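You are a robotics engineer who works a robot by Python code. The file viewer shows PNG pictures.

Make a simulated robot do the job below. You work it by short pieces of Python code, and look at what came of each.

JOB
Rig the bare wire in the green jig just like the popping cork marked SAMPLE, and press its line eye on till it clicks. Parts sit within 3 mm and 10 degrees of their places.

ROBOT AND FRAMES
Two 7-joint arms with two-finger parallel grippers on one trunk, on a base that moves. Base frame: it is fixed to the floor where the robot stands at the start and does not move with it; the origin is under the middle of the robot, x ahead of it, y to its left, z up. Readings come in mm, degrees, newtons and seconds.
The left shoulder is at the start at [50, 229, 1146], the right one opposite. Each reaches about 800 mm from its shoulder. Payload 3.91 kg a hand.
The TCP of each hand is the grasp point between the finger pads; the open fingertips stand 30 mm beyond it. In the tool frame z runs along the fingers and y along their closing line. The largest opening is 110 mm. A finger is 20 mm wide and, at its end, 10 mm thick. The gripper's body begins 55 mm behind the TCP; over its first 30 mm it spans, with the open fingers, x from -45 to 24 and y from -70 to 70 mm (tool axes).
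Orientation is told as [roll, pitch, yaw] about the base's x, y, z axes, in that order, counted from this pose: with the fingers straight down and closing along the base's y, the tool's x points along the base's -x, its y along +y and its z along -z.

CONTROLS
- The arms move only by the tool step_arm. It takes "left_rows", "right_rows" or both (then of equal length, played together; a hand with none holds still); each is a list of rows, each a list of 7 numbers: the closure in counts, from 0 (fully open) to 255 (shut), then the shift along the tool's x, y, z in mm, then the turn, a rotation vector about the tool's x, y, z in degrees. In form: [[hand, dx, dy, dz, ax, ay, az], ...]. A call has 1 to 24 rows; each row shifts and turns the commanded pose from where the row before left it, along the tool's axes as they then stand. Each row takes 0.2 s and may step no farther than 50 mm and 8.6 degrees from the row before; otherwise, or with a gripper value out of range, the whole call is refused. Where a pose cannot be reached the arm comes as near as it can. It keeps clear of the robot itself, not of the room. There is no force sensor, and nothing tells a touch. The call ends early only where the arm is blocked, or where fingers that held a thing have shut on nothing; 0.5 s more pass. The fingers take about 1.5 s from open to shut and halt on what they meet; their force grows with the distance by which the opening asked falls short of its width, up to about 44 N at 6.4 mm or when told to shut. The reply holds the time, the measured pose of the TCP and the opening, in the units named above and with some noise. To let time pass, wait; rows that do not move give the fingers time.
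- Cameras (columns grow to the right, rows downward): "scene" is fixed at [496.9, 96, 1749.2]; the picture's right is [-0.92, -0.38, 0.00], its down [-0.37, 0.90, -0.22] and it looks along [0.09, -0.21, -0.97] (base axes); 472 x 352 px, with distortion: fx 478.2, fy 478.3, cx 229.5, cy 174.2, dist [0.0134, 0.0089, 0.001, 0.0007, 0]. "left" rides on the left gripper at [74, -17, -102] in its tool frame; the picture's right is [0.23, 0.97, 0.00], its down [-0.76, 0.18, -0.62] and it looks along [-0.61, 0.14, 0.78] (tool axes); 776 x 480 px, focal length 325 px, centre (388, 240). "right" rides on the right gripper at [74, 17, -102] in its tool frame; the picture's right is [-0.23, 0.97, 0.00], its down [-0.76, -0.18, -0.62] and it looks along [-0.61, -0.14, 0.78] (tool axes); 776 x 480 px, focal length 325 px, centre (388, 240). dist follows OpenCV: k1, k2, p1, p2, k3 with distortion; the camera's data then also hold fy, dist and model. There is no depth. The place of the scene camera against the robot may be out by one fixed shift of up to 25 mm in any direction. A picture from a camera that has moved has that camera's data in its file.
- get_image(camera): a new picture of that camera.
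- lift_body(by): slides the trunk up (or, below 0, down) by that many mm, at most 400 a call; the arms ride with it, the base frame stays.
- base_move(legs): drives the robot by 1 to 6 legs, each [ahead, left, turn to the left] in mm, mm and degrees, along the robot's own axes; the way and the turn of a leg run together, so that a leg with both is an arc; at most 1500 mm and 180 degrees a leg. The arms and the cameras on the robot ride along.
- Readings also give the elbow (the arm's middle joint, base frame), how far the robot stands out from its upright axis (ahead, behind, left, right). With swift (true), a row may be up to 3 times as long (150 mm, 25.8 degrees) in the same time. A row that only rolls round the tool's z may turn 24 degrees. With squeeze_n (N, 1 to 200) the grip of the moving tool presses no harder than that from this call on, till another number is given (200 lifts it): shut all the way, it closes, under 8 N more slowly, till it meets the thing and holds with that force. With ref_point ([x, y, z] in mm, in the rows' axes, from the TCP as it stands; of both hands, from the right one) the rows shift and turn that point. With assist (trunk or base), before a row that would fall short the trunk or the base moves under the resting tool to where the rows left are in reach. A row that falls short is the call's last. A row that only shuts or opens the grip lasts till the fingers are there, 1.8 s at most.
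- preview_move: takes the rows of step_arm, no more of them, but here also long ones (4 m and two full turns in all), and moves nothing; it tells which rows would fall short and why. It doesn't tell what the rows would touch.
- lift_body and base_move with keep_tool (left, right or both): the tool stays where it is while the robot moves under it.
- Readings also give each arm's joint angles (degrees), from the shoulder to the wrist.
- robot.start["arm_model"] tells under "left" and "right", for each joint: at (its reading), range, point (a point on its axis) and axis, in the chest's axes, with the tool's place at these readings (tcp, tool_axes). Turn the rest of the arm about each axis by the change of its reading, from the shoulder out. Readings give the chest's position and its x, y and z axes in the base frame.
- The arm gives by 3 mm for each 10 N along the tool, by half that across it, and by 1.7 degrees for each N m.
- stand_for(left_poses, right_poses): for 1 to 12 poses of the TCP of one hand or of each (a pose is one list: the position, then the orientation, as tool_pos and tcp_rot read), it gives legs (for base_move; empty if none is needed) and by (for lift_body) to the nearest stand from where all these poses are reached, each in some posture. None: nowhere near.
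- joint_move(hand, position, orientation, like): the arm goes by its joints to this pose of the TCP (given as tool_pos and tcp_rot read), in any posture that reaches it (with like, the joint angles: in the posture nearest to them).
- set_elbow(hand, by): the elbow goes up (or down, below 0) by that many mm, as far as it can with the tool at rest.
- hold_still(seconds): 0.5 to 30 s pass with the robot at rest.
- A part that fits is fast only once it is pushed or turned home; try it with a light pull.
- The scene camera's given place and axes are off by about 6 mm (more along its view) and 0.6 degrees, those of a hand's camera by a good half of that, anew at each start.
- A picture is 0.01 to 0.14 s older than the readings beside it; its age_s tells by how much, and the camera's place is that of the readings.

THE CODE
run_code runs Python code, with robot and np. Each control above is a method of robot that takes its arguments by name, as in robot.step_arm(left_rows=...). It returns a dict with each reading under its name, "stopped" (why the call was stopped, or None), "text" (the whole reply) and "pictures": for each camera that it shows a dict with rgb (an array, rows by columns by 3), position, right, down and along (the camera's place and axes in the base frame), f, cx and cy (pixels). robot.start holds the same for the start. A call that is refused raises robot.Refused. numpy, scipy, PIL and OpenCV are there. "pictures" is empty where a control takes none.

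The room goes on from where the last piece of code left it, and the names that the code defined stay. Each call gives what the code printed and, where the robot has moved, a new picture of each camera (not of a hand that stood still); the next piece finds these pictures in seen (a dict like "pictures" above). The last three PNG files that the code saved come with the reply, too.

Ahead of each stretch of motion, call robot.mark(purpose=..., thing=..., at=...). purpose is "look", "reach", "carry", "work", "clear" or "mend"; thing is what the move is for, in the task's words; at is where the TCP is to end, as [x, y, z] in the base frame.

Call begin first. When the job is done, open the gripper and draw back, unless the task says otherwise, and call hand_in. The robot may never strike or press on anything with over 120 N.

Request:
begin()

```text
The code runs in /workdir/runs/start0.
t: 0.0
left_tool_pos: [531.1, 202.6, 1104.8]
left_tcp_rot: [0.0, 0.0, 0.1]
left_width: 109.6
left_joint angles: [110.2, 34.7, -94.8, 76.6, -75.4, 100.3, -137.4]
left_elbow: [299.1, 388.9, 1235.9]
right_tool_pos: [310.6, -166.6, 1140.3]
right_tcp_rot: [0.0, 0.0, 0.1]
right_width: 110.2
right_joint angles: [128.7, 48.9, -94.1, 123.3, -54.9, 96.9, -104.3]
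right_elbow: [222.7, -448.6, 1281.2]
trunk travel left (down, up): [-366.0, 137.0]
robot x, y, heading: [-0.7, 1.4, -0.0]
stands out: [578.0, 295.0, 454.0, 510.0]
chest position: [-0.2, -0.2, 1146.0]
chest axes: [[1.0, 0.0, 0.0], [0.0, 1.0, 0.0], [0.0, 0.0, 1.0]]
at 0 s; pictures: scene, right, left
```

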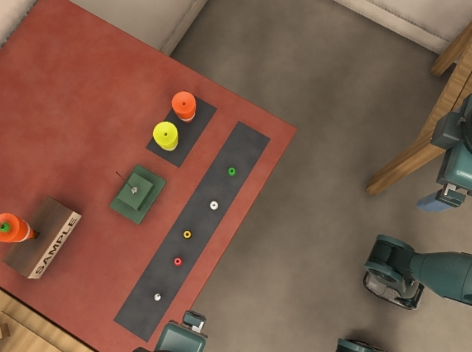

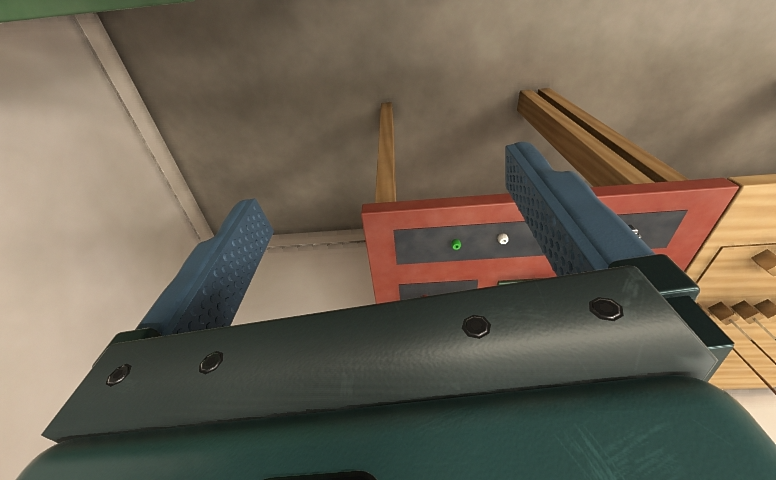

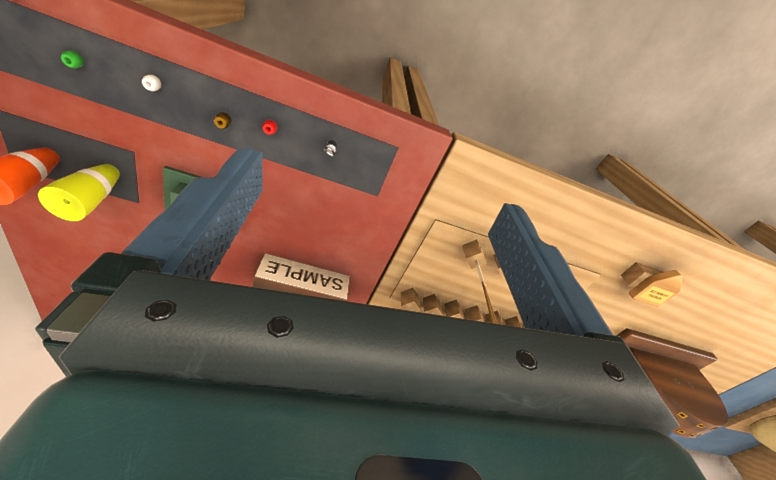

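```python
from PIL import Image
import cv2, json
s=robot.start
print(s.keys())
for k,v in s['pictures'].items():
    print(k,{a:(b if a!='rgb' else b.shape) for a,b in v.items()})
print(s['arm_model'])
def crop(p,box,scale,name):
    im=Image.fromarray(p['rgb'] if isinstance(p,dict) else p).crop(box)
    im=im.resize((int(im.width*scale),int(im.height*scale)),Image.BICUBIC); im.save(name)
P0=s['pictures']
crop(P0['scene'],(0,60,300,352),4,'a.png')
crop(P0['left'],(0,0,400,320),3,'b.png')
crop(P0['right'],(350,160,776,400),3,'c.png')
```

```text
dict_keys(['stopped', 'text', 't', 'left_tool_pos', 'left_tcp_rot', 'left_width', 'left_joint angles', 'left_elbow', 'right_tool_pos', 'right_tcp_rot', 'right_width', 'right_joint angles', 'right_elbow', 'trunk travel left (down, up)', 'robot x, y, heading', 'stands out', 'chest position', 'chest axes', 'pictures', 'arm_model'])
scene {'position': array([ 496.9,   96. , 1749.2]), 'right': array([-0.923 , -0.3847,  0.    ]), 'down': array([-0.3749,  0.8994, -0.2249]), 'along': array([ 0.0865, -0.2076, -0.9744]), 'f': 478.2, 'cx': 229.5, 'cy': 174.2, 'fy': 478.3, 'dist': array([0.0134, 0.0089, 0.001 , 0.0007, 0.    ]), 'model': 'radial', 'age_s': 0.124, 'rgb': (352, 472, 3)}
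right {'position': array([ 236.9, -149.8, 1241.3]), 'right': array([2.279e-01, 9.737e-01, 2.000e-04]), 'down': array([ 0.7615, -0.1784,  0.6232]), 'along': array([ 0.6068, -0.142 , -0.7821]), 'f': 325.1, 'cx': 388.0, 'cy': 240.0, 'age_s': 0.112, 'rgb': (480, 776, 3)}
left {'position': array([ 456.6,  187.7, 1206.8]), 'right': array([-0.229 ,  0.9734, -0.0014]), 'down': array([0.7597, 0.1796, 0.6249]), 'along': array([ 0.6086,  0.1421, -0.7807]), 'f': 325.1, 'cx': 388.0, 'cy': 240.0, 'age_s': 0.105, 'rgb': (480, 776, 3)}
{'left': {'at': [110.17, 34.73, -94.82, 76.63, -75.36, 100.31, -137.4], 'range': [[-66.0, 170.0], [-23.0, 147.0], [-147.0, 147.0], [2.0, 144.0], [-164.0, 164.0], [-115.0, 115.0], [-172.0, 172.0]], 'point': [[50.0, 164.6, 0.0], [50.0, 229.0, 0.0], [121.7, 282.0, 26.4], [300.4, 389.2, 90.2], [382.4, 340.3, 112.4], [530.3, 204.6, 148.9], [530.3, 204.6, 93.9]], 'axis': [[0.0, -1.0, 0.0], [-0.3448, 0.0, 0.9387], [-0.7714, -0.5698, -0.2834], [0.2987, 0.0691, -0.9519], [-0.7251, 0.6649, -0.1792], [0.6759, 0.737, 0.0], [-0.0002, 0.0002, 1.0]], 'slides': [False, False, False, False, False, False, False], 'tcp': [530.3, 204.6, -41.1], 'tool_axes': [[-1.0, -0.0014, -0.0002], [-0.0014, 1.0, -0.0002], [0.0002, -0.0002, -1.0]]}, 'right': {'at': [128.7, 48.86, -94.11, 123.32, -54.89, 96.87, -104.29], 'range': [[-66.0, 170.0], [-23.0, 147.0], [-147.0, 147.0], [2.0, 144.0], [-164.0, 164.0], [-115.0, 115.0], [-172.0, 172.0]], 'point': [[50.0, -164.6, 0.0], [50.0, -229.0, 0.0], [97.8, -299.0, 38.3], [221.8, -449.3, 135.8], [260.8, -362.4, 158.7], [310.9, -166.1, 183.2], [310.9, -166.1, 128.2]], 'axis': [[0.0, -1.0, 0.0], [0.6252, 0.0, -0.7804], [0.5135, -0.7531, 0.4114], [-0.5815, 0.0471, 0.8122], [0.2453, 0.962, 0.1198], [-0.969, 0.247, 0.0], [0.0, 0.0002, -1.0]], 'slides':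 [False, False, False, False, False, False, False], 'tcp': [310.9, -166.1, -6.8], 'tool_axes': [[-1.0, 0.0002, 0.0], [0.0002, 1.0, 0.0002], [0.0, 0.0002, -1.0]]}}
at 0 s; pictures: a.png, b.png, c.png
```

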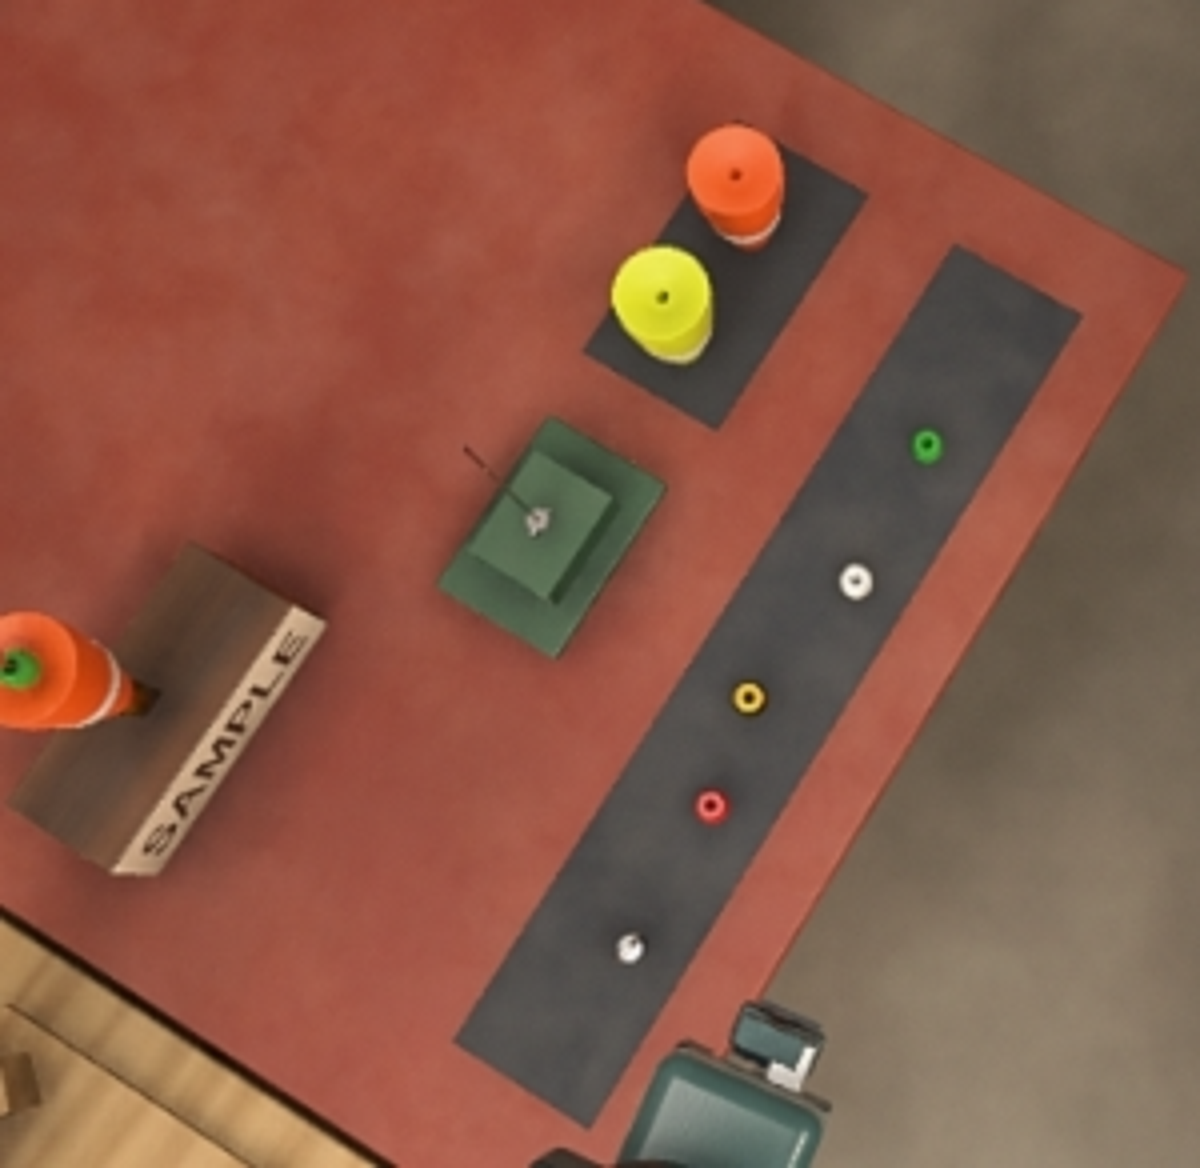

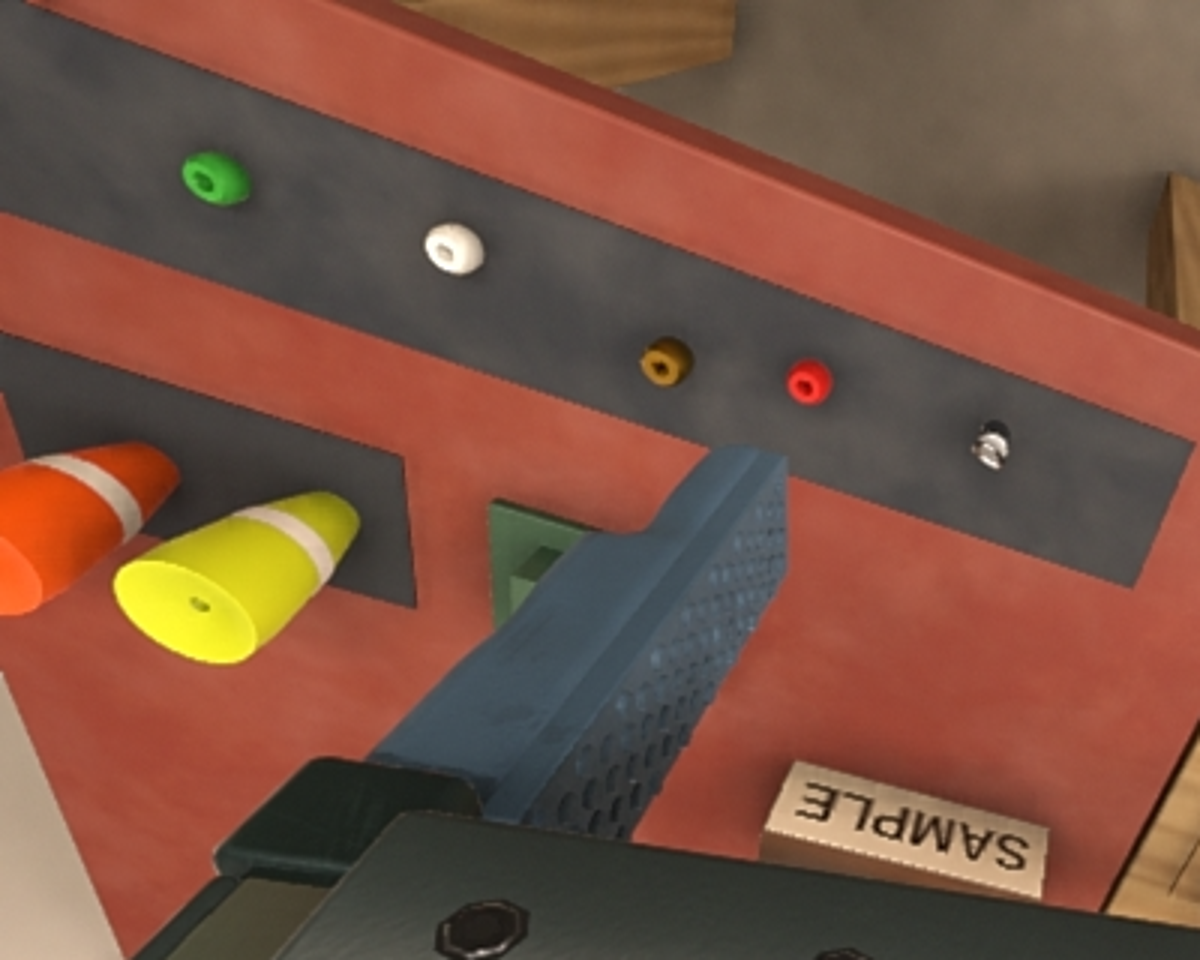

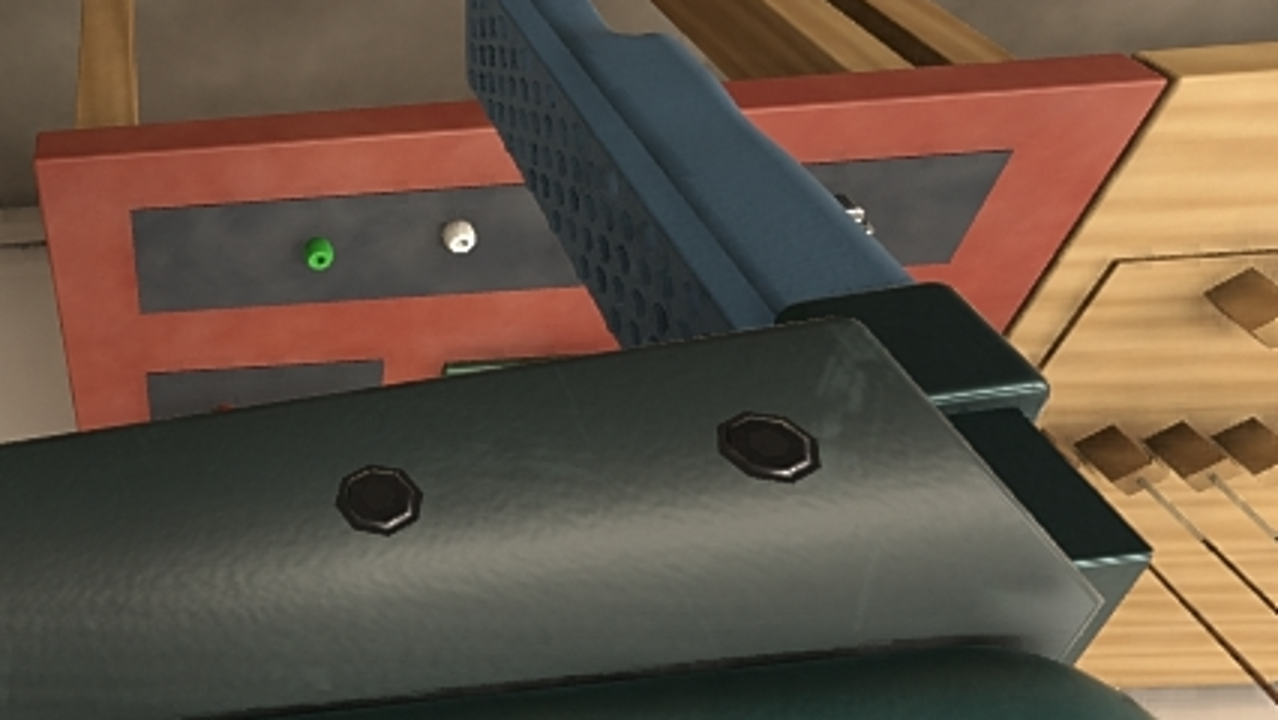

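```python
from scipy.spatial.transform import Rotation as Rot
def ray(p,uv):
    u,v=uv
    if 'dist' in p and p.get('dist') is not None:
        K=np.array([[p['f'],0,p['cx']],[0,p.get('fy',p['f']),p['cy']],[0,0,1]])
        x,y=cv2.undistortPoints(np.array([[[u,v]]],float),K,np.array(p['dist'],float))[0,0]
    else:
        x,y=(u-p['cx'])/p['f'],(v-p['cy'])/p['f']
    d=np.array(p['along'])+x*np.array(p['right'])+y*np.array(p['down'])
    return np.array(p['position'],float),d/np.linalg.norm(d)
def proj(p,X):
    d=np.array(X,float)-p['position']
    z=d@p['along']; x=d@p['right']/z; y=d@p['down']/z
    if p.get('dist') is not None:
        k1,k2,p1,p2,k3=p['dist']; r2=x*x+y*y; g=1+k1*r2+k2*r2*r2
        x,y=x*g+2*p1*x*y+p2*(r2+2*x*x), y*g+p1*(r2+2*y*y)+2*p2*x*y
    return np.array([p['cx']+p['f']*x,p['cy']+p.get('fy',p['f'])*y]).T
def tri(obs):
    A=np.zeros((3,3));b=np.zeros(3);rs=[ray(p,uv) for p,uv in obs]
    for o,d in rs:
        M=np.eye(3)-np.outer(d,d);A+=M;b+=M@o
    X=np.linalg.solve(A,b)
    return X,[float(np.linalg.norm(np.cross(X-o,d))) for o,d in rs]
def onz(p,uv,z):
    o,d=ray(p,uv);return o+d*(z-o[2])/d[2]
np.set_printoptions(precision=2,suppress=True)
S=lambda x,y:(x/4-.5,y/4+60-.5); L=lambda x,y:(x/3-.5,y/3-.5); Rr=lambda x,y:(x/3+350-.5,y/3+160-.5)
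it={'green':(S(927,443),L(204,181),Rr(320,259)),'white':(S(855,580),L(446,252),Rr(463,241)),'brass':(S(748,697),L(660,367),None),'red':(S(710,805),L(806,386),None),'eye':(S(630,947),L(992,450),None),'yel':(S(662,296),L(200,603),None),
'matc':(S(588,1127),L(1194,444),Rr(1014,150)),'matc2':(S(455,1042),L(1134,587),Rr(950,262)),'mat2':(S(718,430),L(402,456),Rr(383,360)),'jigc':(S(667,486),L(493,501),Rr(446,371)),'samp':(S(294,604),L(766,828),None),'samp2':(S(110,871),L(1043,897),None),'matfar':(S(1083,317),None,Rr(131,211))}
for k,(a,b,c) in it.items():
    ob=[(P0[n],uv) for n,uv in zip(['scene','left','right'],(a,b,c)) if uv is not None]
    print(k,*tri(ob))
```

```text
green [ 585.15 -112.57  838.04] [9.26425511572491, 6.569212053523243, 6.506114086268137]
white [590.81 -37.42 837.7 ] [9.577150299885073, 6.053660550595504, 6.6261466803475635]
brass [605.96  43.62 870.28] [1.813295143496776, 1.8132951434967073]
red [600.82  94.   873.42] [0.5652901624686588, 0.5652901624688509]
eye [606.04 161.55 882.73] [1.5626854090758793, 1.5626854090758586]
yel [ 712.29 -106.41  910.1 ] [2.570312435440905, 2.570312435440795]
matc [605.44 238.88 824.8 ] [10.730540351038165, 5.899511487004456, 5.4583768048866155]
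matc2 [676.96 228.23 826.35] [10.547580410376364, 4.573080151800039, 6.5683174770849835]
mat2 [684.2  -81.72 824.87] [8.66882655728751, 5.562990105016396, 7.337185366056617]
jigc [694.52 -45.68 830.89] [9.01718075386014, 4.5079229588454774, 8.25846165038475]
samp [808.84  82.8  888.17] [1.3649237486581427, 1.3649237486580337]
samp2 [830.83 216.85 884.81] [4.031312662604414, 4.031312662604338]
matfar [ 532.64 -204.75  832.97] [6.859712821943934, 6.859712821943866]
at 0 s; pictures: none, as the robot has not moved
```

```python
from scipy.optimize import least_squares
for k,(a,b,c) in it.items():
    if b is not None and c is not None: print(k,*tri([(P0['left'],b),(P0['right'],c)]))
def adj(p,x):
    q=dict(p);R=Rot.from_rotvec(np.radians(x[3:6])).as_matrix()
    q['position']=p['position']+x[:3]
    for n in('right','down','along'): q[n]=R@p[n]
    return q
it['tc']=(S(1188,273),None,Rr(35,160))
it['mat2b']=(S(583,350),L(416,607),None)
it['mat2c']=(S(868,193),None,Rr(147,374))
keys=list(it)
def res(x):
    cams=[adj(P0[n],x[6*i:6*i+6]) for i,n in enumerate(['scene','left','right'])]
    r=list(x[:3]/15)+list(x[3:6]/.6)+list(x[6:9]/3)+list(x[9:12]/.35)+list(x[12:15]/3)+list(x[15:18]/.35)
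    X=x[19:].reshape(-1,3)
    for k,Xk in zip(keys,X):
        for c,uv in zip(cams,it[k]):
            if uv is not None: r+=list((proj(c,Xk)-uv)/.6)
        if k.startswith('mat') or k=='tc': r.append((Xk[2]-x[18])/.5)
    return np.array(r)
X0=np.array([tri([(P0[n],uv) for n,uv in zip(['scene','left','right'],it[k]) if uv is not None])[0] for k in keys])
o=least_squares(res,np.r_[np.zeros(18),830,X0.ravel()],loss='soft_l1')
print(o.x[:19],o.cost)
for k,X in zip(keys,o.x[19:].reshape(-1,3)): print(k,X)
sc=adj(P0['scene'],o.x[:6]); scx=o.x[:6].copy()
zt=o.x[18]
for z in (20,25,30,35,40): print(z,onz(sc,S(538,521),zt+z))
for z in (120,140,160,180,200): print(z,onz(sc,S(465,448),zt+z))
print(onz(sc,S(735,174),zt+75))
print(onz(sc,S(145,700),zt+40))
```

```text
green [ 594.27 -118.6   830.06] [0.7253913527760649, 0.7253913527760508]
white [599.19 -42.38 830.39] [0.941078897584469, 0.9410788975845907]
matc [611.08 236.3  820.59] [1.0097309378889863, 1.0097309378891348]
matc2 [684.05 225.96 821.01] [0.07250003704442996, 0.0725000370444865]
mat2 [695.73 -87.54 815.93] [0.01899229846064064, 0.01899229846057137]
jigc [706.18 -51.09 822.05] [1.0378901797907407, 1.0378901797912083]
[  6.47 -10.63  -0.11  -0.07  -0.47   0.16  -1.36   0.99   0.86   0.
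   0.    -0.18   1.07  -0.6   -0.85  -0.17   0.14  -0.01 814.61] 4.936175039650552
green [ 593.24 -120.3   828.86]
white [598.79 -44.01 828.51]
brass [623.36  28.39 831.35]
red [619.81  81.86 827.56]
eye [627.37 156.05 831.95]
yel [ 729.41 -124.37  891.03]
matc [613.36 237.45 814.62]
matc2 [687.23 227.07 814.63]
mat2 [694.81 -89.09 814.56]
jigc [705.46 -52.52 819.47]
samp [832.7   73.25 865.04]
samp2 [854.22 214.03 863.3 ]
matfar [ 547.38 -215.6   814.68]
tc [ 505.08 -257.72  814.55]
mat2b [ 774.85 -101.22  814.61]
mat2c [ 674.37 -234.29  814.62]
20 [752.6   -9.87 834.61]
25 [751.24  -9.35 839.61]
30 [749.87  -8.83 844.61]
35 [748.51  -8.31 849.61]
40 [747.15  -7.79 854.61]
120 [768.94 -16.61 934.61]
140 [762.42 -14.11 954.61]
160 [755.9  -11.6  974.61]
180 [749.38  -9.1  994.61]
200 [ 742.86   -6.6  1014.61]
[ 723.26 -193.67  889.61]
[879.89 139.87 854.61]
at 0 s; pictures: none, as the robot has not moved
```

```python
import time
r=robot.get_image(camera='left'); print(r.keys()); print(r['text'])
def avg(cam,n=6):
    rs=[robot.get_image(camera=cam) for _ in range(n)]
    ps=[r['pictures'][cam] for r in rs]
    q=dict(ps[-1])
    q['rgbf']=np.mean([p['rgb'].astype(np.float32) for p in ps],0); q['rgb']=np.clip(q['rgbf']+.5,0,255).astype(np.uint8)
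    for k in('position','right','down','along'): q[k]=np.mean([p[k] for p in ps],0)
    q['possd']=np.std([p['position'] for p in ps],0); q['axsd']=np.std([p['along'] for p in ps],0)
    return q
t0=time.time()
A0={c:avg(c,8) for c in('scene','left','right')}
print(time.time()-t0)
for c in A0: print(c,A0[c]['position'],A0[c]['possd'],A0[c]['axsd']*57)
crop(A0['scene'],(0,150,180,290),7,'a.png')
crop(A0['left'],(100,120,640,360),2.5,'b.png')
crop(A0['left'],(200,95,360,175),8,'c.png')
```

```text
dict_keys(['stopped', 'text', 'taken', 'pictures'])
taken
7.297344446182251
scene [ 496.9   96.  1749.2] [0. 0. 0.] [0. 0. 0.]
left [ 456.6  187.7 1206.8] [0. 0. 0.] [0. 0. 0.]
right [ 236.9 -149.8 1241.3] [0. 0. 0.] [0. 0. 0.]
at 0 s; pictures: a.png, b.png, c.png
```

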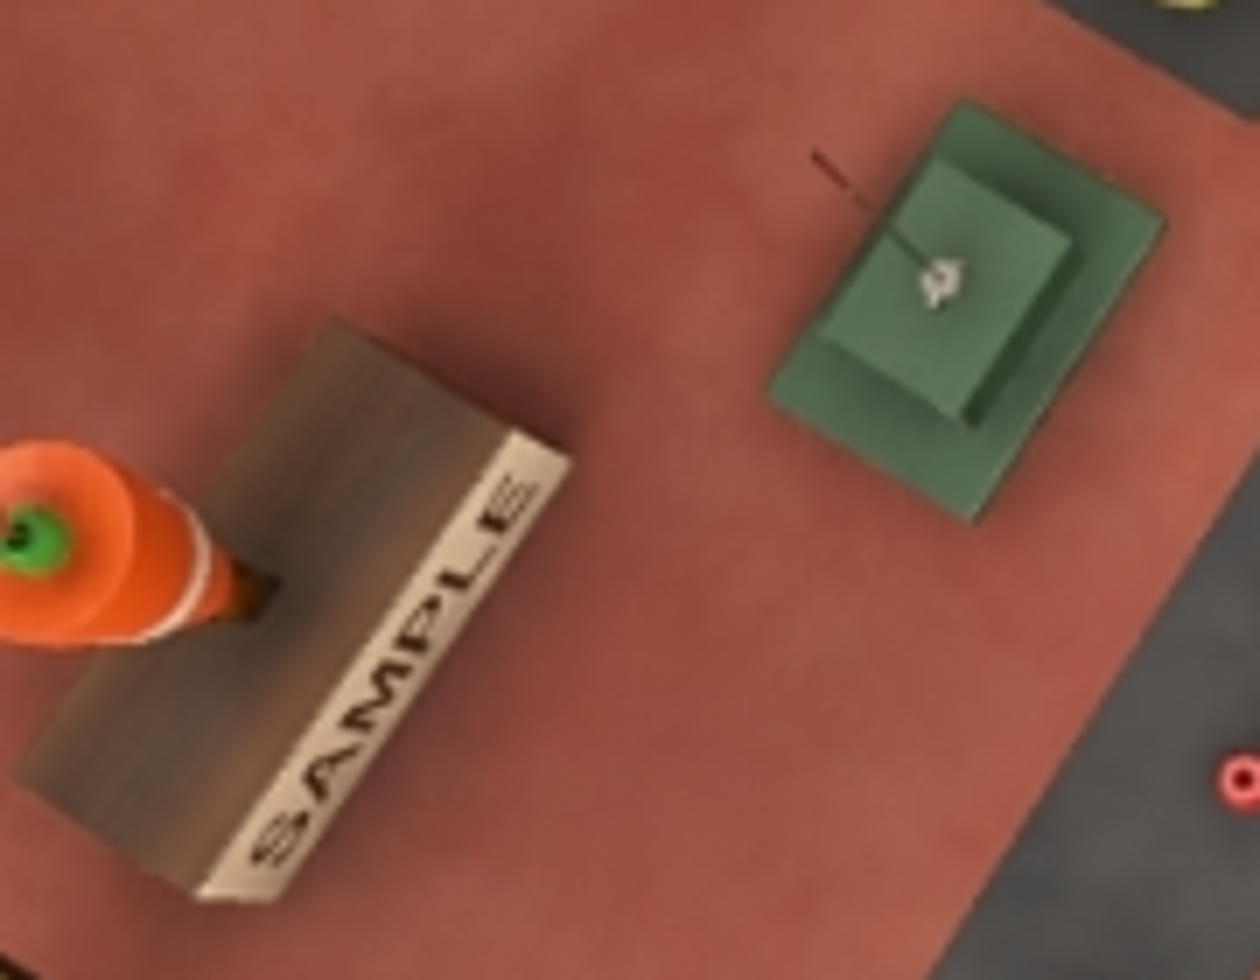

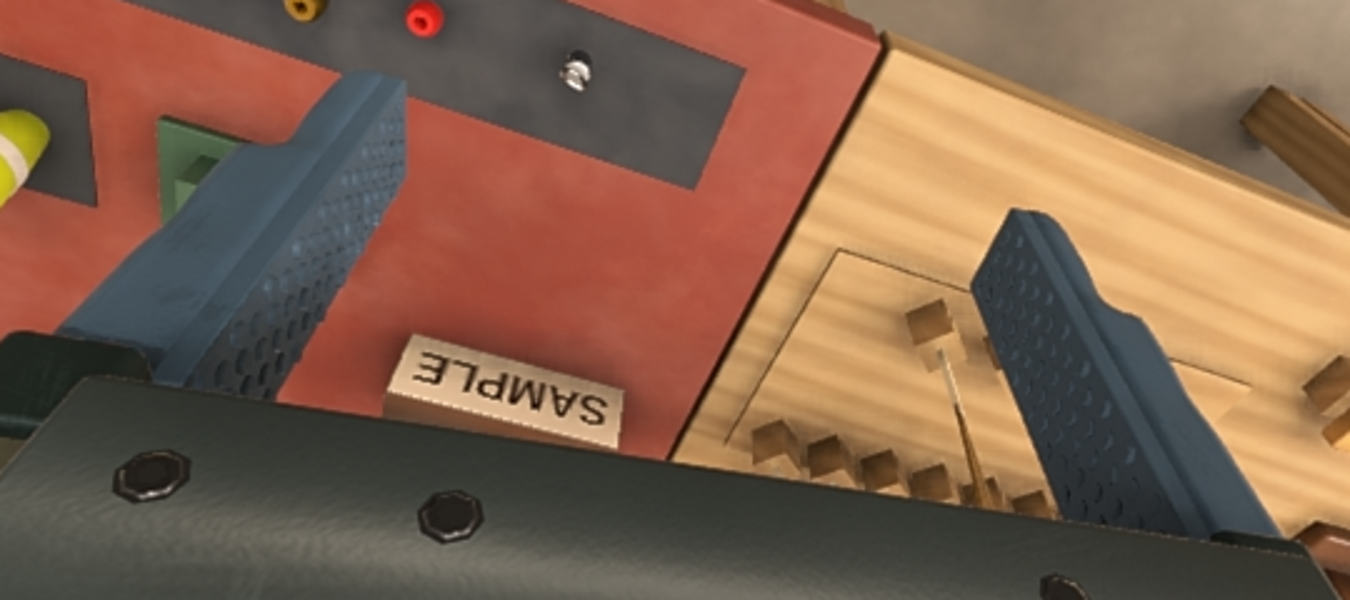

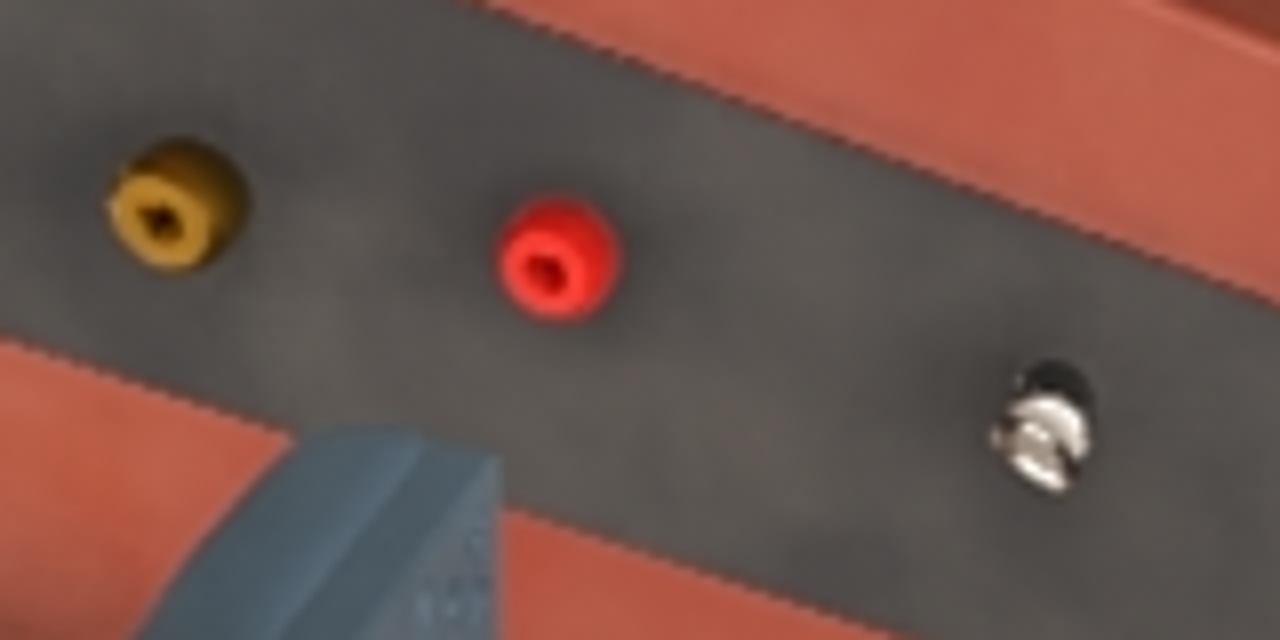

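```python
R0=np.diag([-1.,1,-1])
def rpy2R(r): return Rot.from_euler('xyz',r,degrees=True).as_matrix()@R0
def R2rpy(R): return Rot.from_matrix(R@R0.T).as_euler('xyz',degrees=True)
AM=s['arm_model']
CAM={}
for h in('left','right'):
    Rt=np.array(AM[h]['tool_axes']).T; u,_,vt=np.linalg.svd(Rt);Rt=u@vt
    pt=np.array(AM[h]['tcp'])+s['chest position']
    p=P0[h]
    print(h,Rt.T@(p['position']-pt),[np.round(Rt.T@p[k],4).tolist() for k in('right','down','along')])
    CAM[h]=dict(position=Rt.T@(p['position']-pt),right=Rt.T@p['right'],down=Rt.T@p['down'],along=Rt.T@p['along'],f=p['f'],cx=p['cx'],cy=p['cy'])
def onplane(p,uv,ax,val):
    o,d=ray(p,uv);return o+d*(val-o[ax])/d[ax]
B=lambda x,y:(x/2.5+100-.5,y/2.5+120-.5)
for uv,y in [(B(1012,210),55),(B(972,283),55),(B(405,82),-55),(B(403,177),-55),(B(1060,520),55),(B(1185,535),55),(B(280,400),-55),(B(185,385),-55)]:
    print(onplane(CAM['left'],uv,1,y))
def fk(h,q,full=False):
    m=AM[h];R=np.eye(3);t=np.zeros(3);pts=[]
    for i in range(7):
        a=np.array(m['axis'][i]);a=a/np.linalg.norm(a);p=np.array(m['point'][i])
        pts.append(R@p+t)
        Ri=Rot.from_rotvec(a*np.radians(q[i]-m['at'][i])).as_matrix()
        t=t+R@(p-Ri@p);R=R@Ri
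    out=(R@np.array(m['tcp'])+t,R@np.array(m['tool_axes']).T)
    return out+(pts,) if full else out
def ik(h,p,R,chest,q0=None,w=0.02):
    m=AM[h];lo,hi=np.array(m['range']).T
    q0=np.array(m['at'] if q0 is None else q0,float)
    def f(q):
        pp,RR=fk(h,q)
        return np.r_[pp+chest-p,200*Rot.from_matrix(RR@R.T).as_rotvec(),w*(q-q0)*.3,.3*(((q-(lo+hi)/2)/((hi-lo)/2))**6)]
    o=least_squares(f,np.clip(q0,lo+1,hi-1),bounds=(lo,hi))
    return o.x,np.linalg.norm(o.fun[:6])
def Rtool(head,tilt,top):
    # fingers point along heading 'head' (deg), 'tilt' deg off straight down; top: camera on upper side
    R=Rot.from_euler('z',head,degrees=True).as_matrix()@Rot.from_euler('y',-tilt,degrees=True).as_matrix()@R0
    return R@np.diag([-1.,-1,1]) if top else R
for bx in (0,150):
  for top in(False,True):
    print('base',bx,'top',top)
    for h,head in(('left',-25),('right',20)):
        q0=np.array(AM[h]['at']);q0[6]+=180*top
        for nm,X in(('brass',(623,28,822)),('green',(593,-120,822)),('eye',(627,156,822)),('cork',(723,-194,870)),('tip',(748,-8,1020)),('bot',(748,-8,865))):
            R=Rtool(head,40,top);p=np.array(X)-R@[0,0,22]
            q,e=ik(h,p,R,np.array([bx,0,1146.]),q0)
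            print(h,nm,np.round(q),round(e,1),np.round(fk(h,q,True)[2][3]+[bx,0,1146]))
```

```text
left [  73.5   -16.62 -101.91] [[0.2276, 0.9737, 0.0012], [-0.7601, 0.1784, -0.6248], [-0.6086, 0.1414, 0.7808]]
right [  73.8    16.51 -102.1 ] [[-0.2277, 0.9737, -0.0], [-0.7615, -0.1781, -0.6232], [-0.6068, -0.142, 0.7821]]
[ 6.13 55.   27.9 ]
[-11.78  55.    28.17]
[  7.36 -55.    25.61]
[-10.05 -55.    23.93]
[-12.92  55.   -28.15]
[  6.76  55.   -44.32]
[-13.07 -55.   -27.97]
[  6.93 -55.   -45.  ]
base 0 top False
left brass [  77.   21. -101.   78. -131.   43. -127.] 0.0 [ 338.  322. 1077.]
left green [  79.   -2. -105.   65. -132.   48. -115.] 0.0 [ 352.  197. 1080.]
left eye [  78.   39. -101.   84. -123.   35. -142.] 0.0 [ 298.  407. 1088.]
left cork [  77.  -23.  -90.   18. -117.   35. -154.] 53.5 [ 320.   89. 1081.]
left tip [  94.   -4.  -93.   27.  -90.   52. -172.] 0.7 [ 357.  188. 1169.]
left bot [  80.   -7. -101.   22.  -90.   37. -172.] 6.6 [ 351.  174. 1091.]
right brass [  85.    8. -114.   72. -129.   42. -110.] 0.0 [ 357. -255. 1110.]
right green [  83.   36. -109.   93. -137.   41. -116.] 0.0 [ 310. -394. 1105.]
right eye [  81.  -17. -116.   41. -115.   41. -119.] 0.0 [ 335. -119. 1092.]
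right cork [  87.   28. -108.   56.  -91.   33. -166.] 0.0 [ 332. -356. 1123.]
right tip [  98.   -2. -106.   32.  -83.   50. -163.] 0.0 [ 357. -200. 1184.]
right bot [  82.   -7. -109.   20.  -84.   37. -168.] 0.0 [ 351. -170. 1095.]
base 0 top True
left brass [  77.   21. -100.   78. -132.   43.   53.] 0.0 [ 338.  322. 1075.]
left green [  78.   -2. -105.   65. -132.   48.   64.] 0.0 [ 352.  197. 1079.]
left eye [  76.   39.  -99.   84. -123.   36.   37.] 0.0 [ 296.  408. 1083.]
left cork [  77.  -23.  -90.   18. -117.   35.   26.] 53.4 [ 320.   89. 1081.]
left tip [ 95.  -4. -96.  26. -87.  52.   7.] 0.0 [ 357.  186. 1171.]
left bot [ 79. -13. -95.   8. -85.  39.  -6.] 1.8 [ 341.  138. 1086.]
right brass [  85.    8. -114.   72. -129.   42.   70.] 0.0 [ 357. -255. 1110.]
right green [  82.   36. -109.   93. -137.   41.   64.] 0.0 [ 310. -394. 1105.]
right eye [  81.  -17. -116.   41. -115.   41.   61.] 0.0 [ 335. -119. 1092.]
right cork [  86.   28. -108.   56.  -91.   33.   14.] 0.0 [ 332. -356. 1122.]
right tip [  98.   -2. -106.   32.  -82.   49.   17.] 0.0 [ 357. -200. 1185.]
right bot [  82.   -7. -110.   20.  -83.   36.   11.] 0.0 [ 351. -170. 1095.]
base 150 top False
left brass [  72.   32. -101.  113. -152.   62. -105.] 0.0 [ 459.  375. 1057.]
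left green [  77.    3. -107.   99. -148.   69.  -91.] 0.0 [ 501.  224. 1069.]
left eye [  68.   55.  -97.  119. -149.   49. -119.] 0.0 [ 378.  472. 1072.]
left cork [  83.  -14. -105.   58. -125.   52. -115.] 0.0 [ 493.  135. 1107.]
left tip [  99.   21.  -95.   89. -112.   61. -128.] 0.0 [ 494.  320. 1188.]
left bot [  82.   19. -100.   85. -131.   51. -121.] 0.0 [ 496.  312. 1099.]
right brass [  84.   15. -115.  107. -148.   63.  -85.] 0.0 [ 501. -293. 1106.]
right green [  78.   47. -111.  125. -158.   59.  -97.] 0.0 [ 417. -444. 1090.]
right eye [  85.   -9. -116.   84. -137.   61.  -84.] 0.0 [ 502. -163. 1112.]
right cork [  89.   50. -110.  103. -129.   40. -126.] 0.0 [ 412. -456. 1136.]
right tip [ 107.   20. -106.   91. -108.   55. -119.] 0.0 [ 485. -319. 1229.]
right bot [  89.   18. -111.   87. -130.   48. -109.] 0.0 [ 500. -308. 1136.]
base 150 top True
left brass [  72.   32. -101.  113. -152.   62.   75.] 0.0 [ 459.  375. 1056.]
left green [  77.    3. -107.   99. -148.   69.   89.] 0.0 [ 501.  225. 1068.]
left eye [  68.   55.  -97.  119. -149.   49.   60.] 0.0 [ 378.  473. 1071.]
left cork [  83.  -14. -105.   58. -125.   52.   65.] 0.0 [ 493.  135. 1107.]
left tip [  98.   21.  -94.   89. -112.   61.   51.] 0.0 [ 494.  320. 1187.]
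left bot [  81.   19. -100.   85. -132.   51.   59.] 0.0 [ 495.  312. 1098.]
right brass [  84.   15. -115.  107. -148.   63.   95.] 0.0 [ 501. -293. 1106.]
right green [  77.   47. -111.  125. -158.   59.   83.] 0.0 [ 417. -444. 1090.]
right eye [  85.   -9. -116.   84. -137.   61.   96.] 0.0 [ 502. -163. 1112.]
right cork [  89.   50. -110.  103. -129.   40.   54.] 0.0 [ 412. -456. 1135.]
right tip [ 107.   20. -106.   91. -108.   55.   61.] 0.0 [ 485. -319. 1229.]
right bot [  89.   18. -111.   87. -130.   48.   71.] 0.0 [ 500. -308. 1136.]
at 0 s; pictures: none, as the robot has not moved
```

```python
robot.mark(purpose='reach',thing='beads and the wire in the green jig',at=[471,-166,1140])
r=robot.base_move(legs=[[160,0,0]]);print(r['text'])
A1={c:avg(c,5) for c in('scene','left','right')}
for c in A1: print(c,A1[c]['position'],A1[c]['possd'],A1[c]['along'])
crop(A1['left'],(0,60,420,320),3,'a.png')
crop(A1['right'],(300,40,720,300),3,'b.png')
```

```text
t: 1.7
left_tool_pos: [689.7, 204.0, 1105.1]
left_tcp_rot: [0.0, 0.0, 0.1]
left_width: 109.6
left_joint angles: [110.2, 34.7, -94.8, 76.6, -75.4, 100.3, -137.4]
left_elbow: [457.0, 386.8, 1238.1]
right_tool_pos: [468.6, -166.1, 1140.5]
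right_tcp_rot: [0.0, 0.0, 0.1]
right_width: 110.2
right_joint angles: [128.7, 48.8, -94.1, 123.3, -54.9, 96.9, -104.3]
right_elbow: [377.8, -448.3, 1283.6]
trunk travel left (down, up): [-366.0, 137.0]
robot x, y, heading: [159.6, 4.1, -0.2]
stands out: [579.0, 295.0, 454.0, 510.0]
chest position: [157.2, -0.3, 1146.7]
chest axes: [[1.0, 0.0, -0.0004], [0.0, 1.0, 0.0], [0.0004, 0.0, 1.0]]
scene [ 496.9   96.  1749.2] [0. 0. 0.] [ 0.09 -0.21 -0.97]
left [ 614.2  187.6 1206.2] [0. 0. 0.] [ 0.61  0.14 -0.78]
right [ 394.4 -150.  1240.1] [0. 0. 0.] [ 0.61 -0.14 -0.78]
at 2 s; pictures: scene, right, left, a.png, b.png
```

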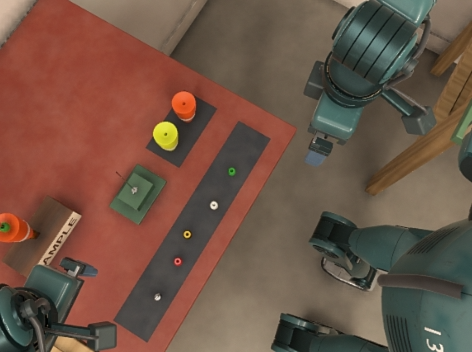

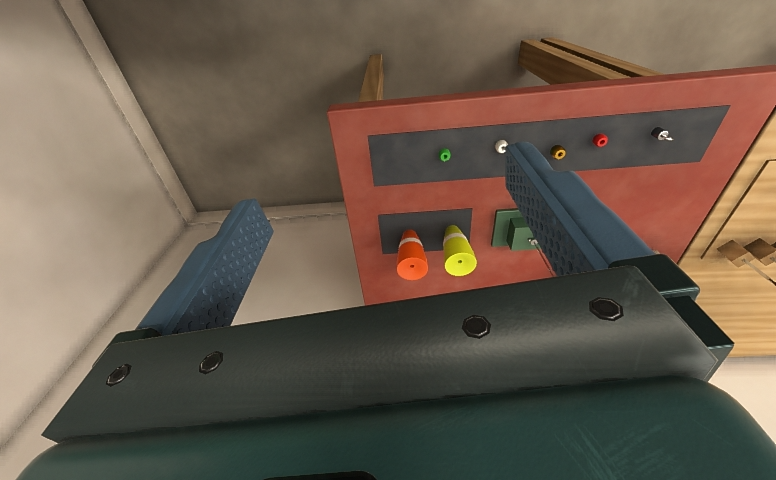

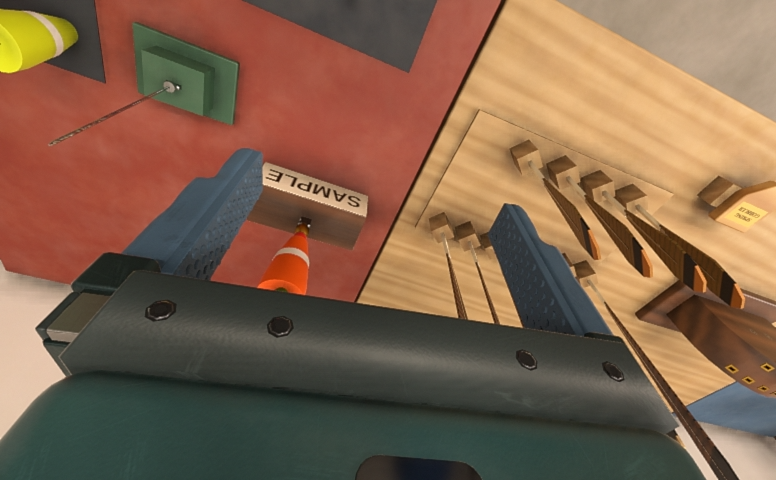

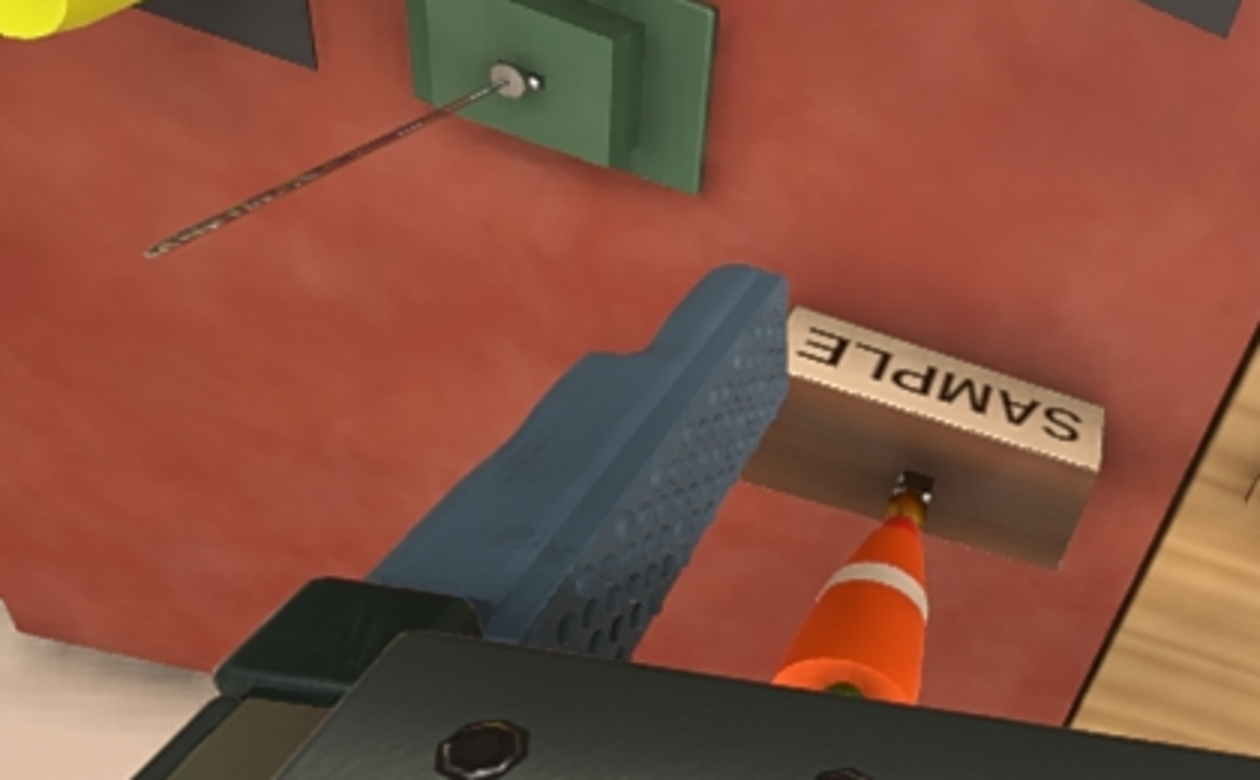

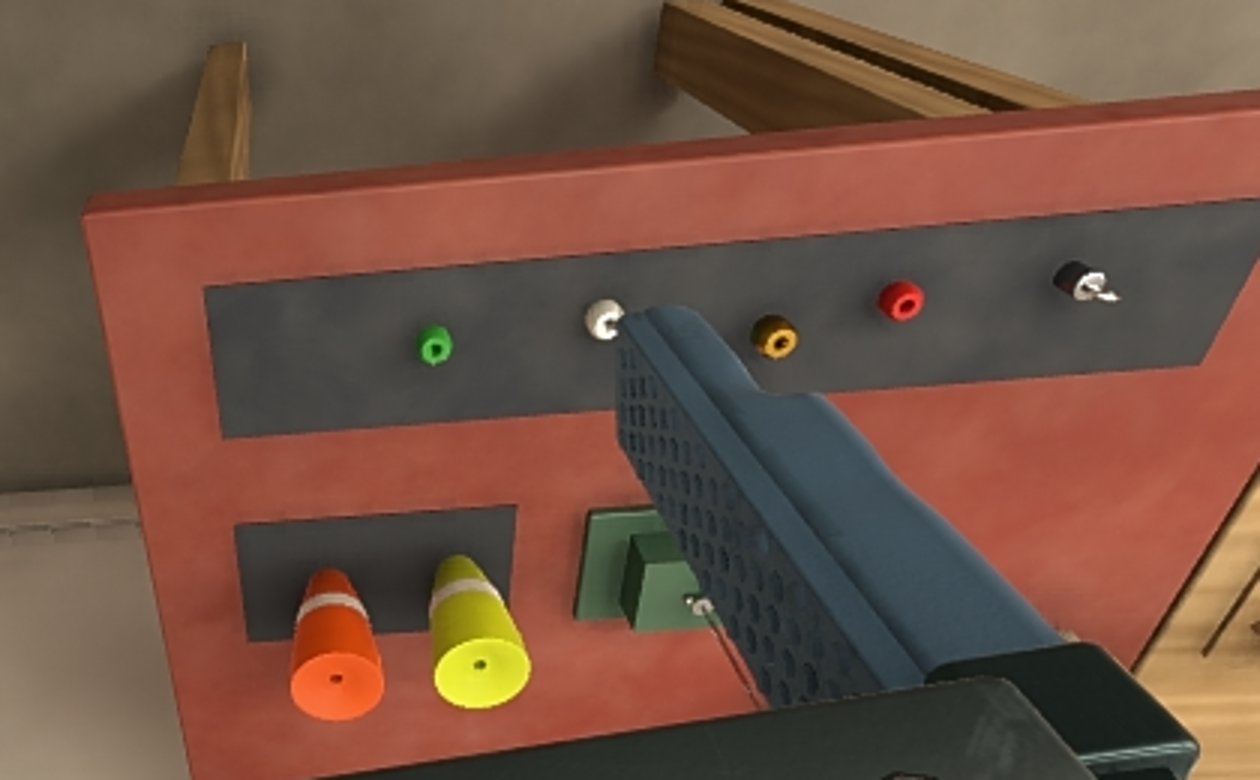

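```python
from PIL import ImageDraw
def zoom(p,box,scale,name=None,pts=(),step=10,gain=1.0,lines=()):
    x0,y0,x1,y1=[int(round(b)) for b in box]
    a=p['rgbf'] if 'rgbf' in p else p['rgb'].astype(np.float32)
    M=np.array([[1/scale,0,x0+.5/scale-.5],[0,1/scale,y0+.5/scale-.5]])
    z=cv2.warpAffine(a,M,(int((x1-x0)*scale),int((y1-y0)*scale)),flags=cv2.INTER_CUBIC|cv2.WARP_INVERSE_MAP)
    z=255*np.clip(z/255,0,1)**(1/gain)
    im=Image.fromarray(z.astype(np.uint8));d=ImageDraw.Draw(im)
    T=lambda u,v:((u-x0+.5)*scale,(v-y0+.5)*scale)
    for u in range(-(-x0//step)*step,x1,step):
        X=T(u,0)[0];d.line([X,0,X,8],fill='cyan');d.text((X+2,8),str(u),fill='cyan')
    for v in range(-(-y0//step)*step,y1,step):
        Y=T(0,v)[1];d.line([0,Y,8,Y],fill='cyan');d.text((10,Y-5),str(v),fill='cyan')
    for u,v in pts:
        X,Y=T(u,v);d.line([X-6,Y,X+6,Y],fill='lime');d.line([X,Y-6,X,Y+6],fill='lime')
    for l in lines: d.line([T(u,v) for u,v in l],fill='cyan')
    if name: im.save(name)
    return im
def sheet(ims,name,cols=None):
    cols=cols or len(ims);w=max(i.width for i in ims);h=max(i.height for i in ims);rows=-(-len(ims)//cols)
    o=Image.new('RGB',(w*cols,h*rows))
    for k,i in enumerate(ims): o.paste(i,((k%cols)*w,(k//cols)*h))
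    o.save(name)
sheet([zoom(A1['left'],(275,205,325,255),12,gain=1.3),zoom(A1['left'],(145,62,195,112),12),zoom(A1['left'],(35,115,85,165),12),zoom(A1['right'],(640,110,690,160),12,gain=1.3)],'a.png',2)
zoom(A1['left'],(400,100,776,480),3,'b.png',step=50)
zoom(A0['left'],(380,200,776,480),3,'c.png',step=50)
print(tri([(sc,S(465,448)),(A1['left'],(49,144.3))]))
print(tri([(sc,S(538,519)),(A1['left'],(168.7,86.2)),(A1['right'],(533.3,241.8))]))
```

```text
(array([ 746.55,   -8.41, 1001.56]), [0.5698938121080968, 0.5698938121081473])
(array([745.33,  -6.97, 857.01]), [2.0651463104246455, 0.9894457539130399, 1.2994870671991297])
at 2 s; pictures: a.png, b.png, c.png
```

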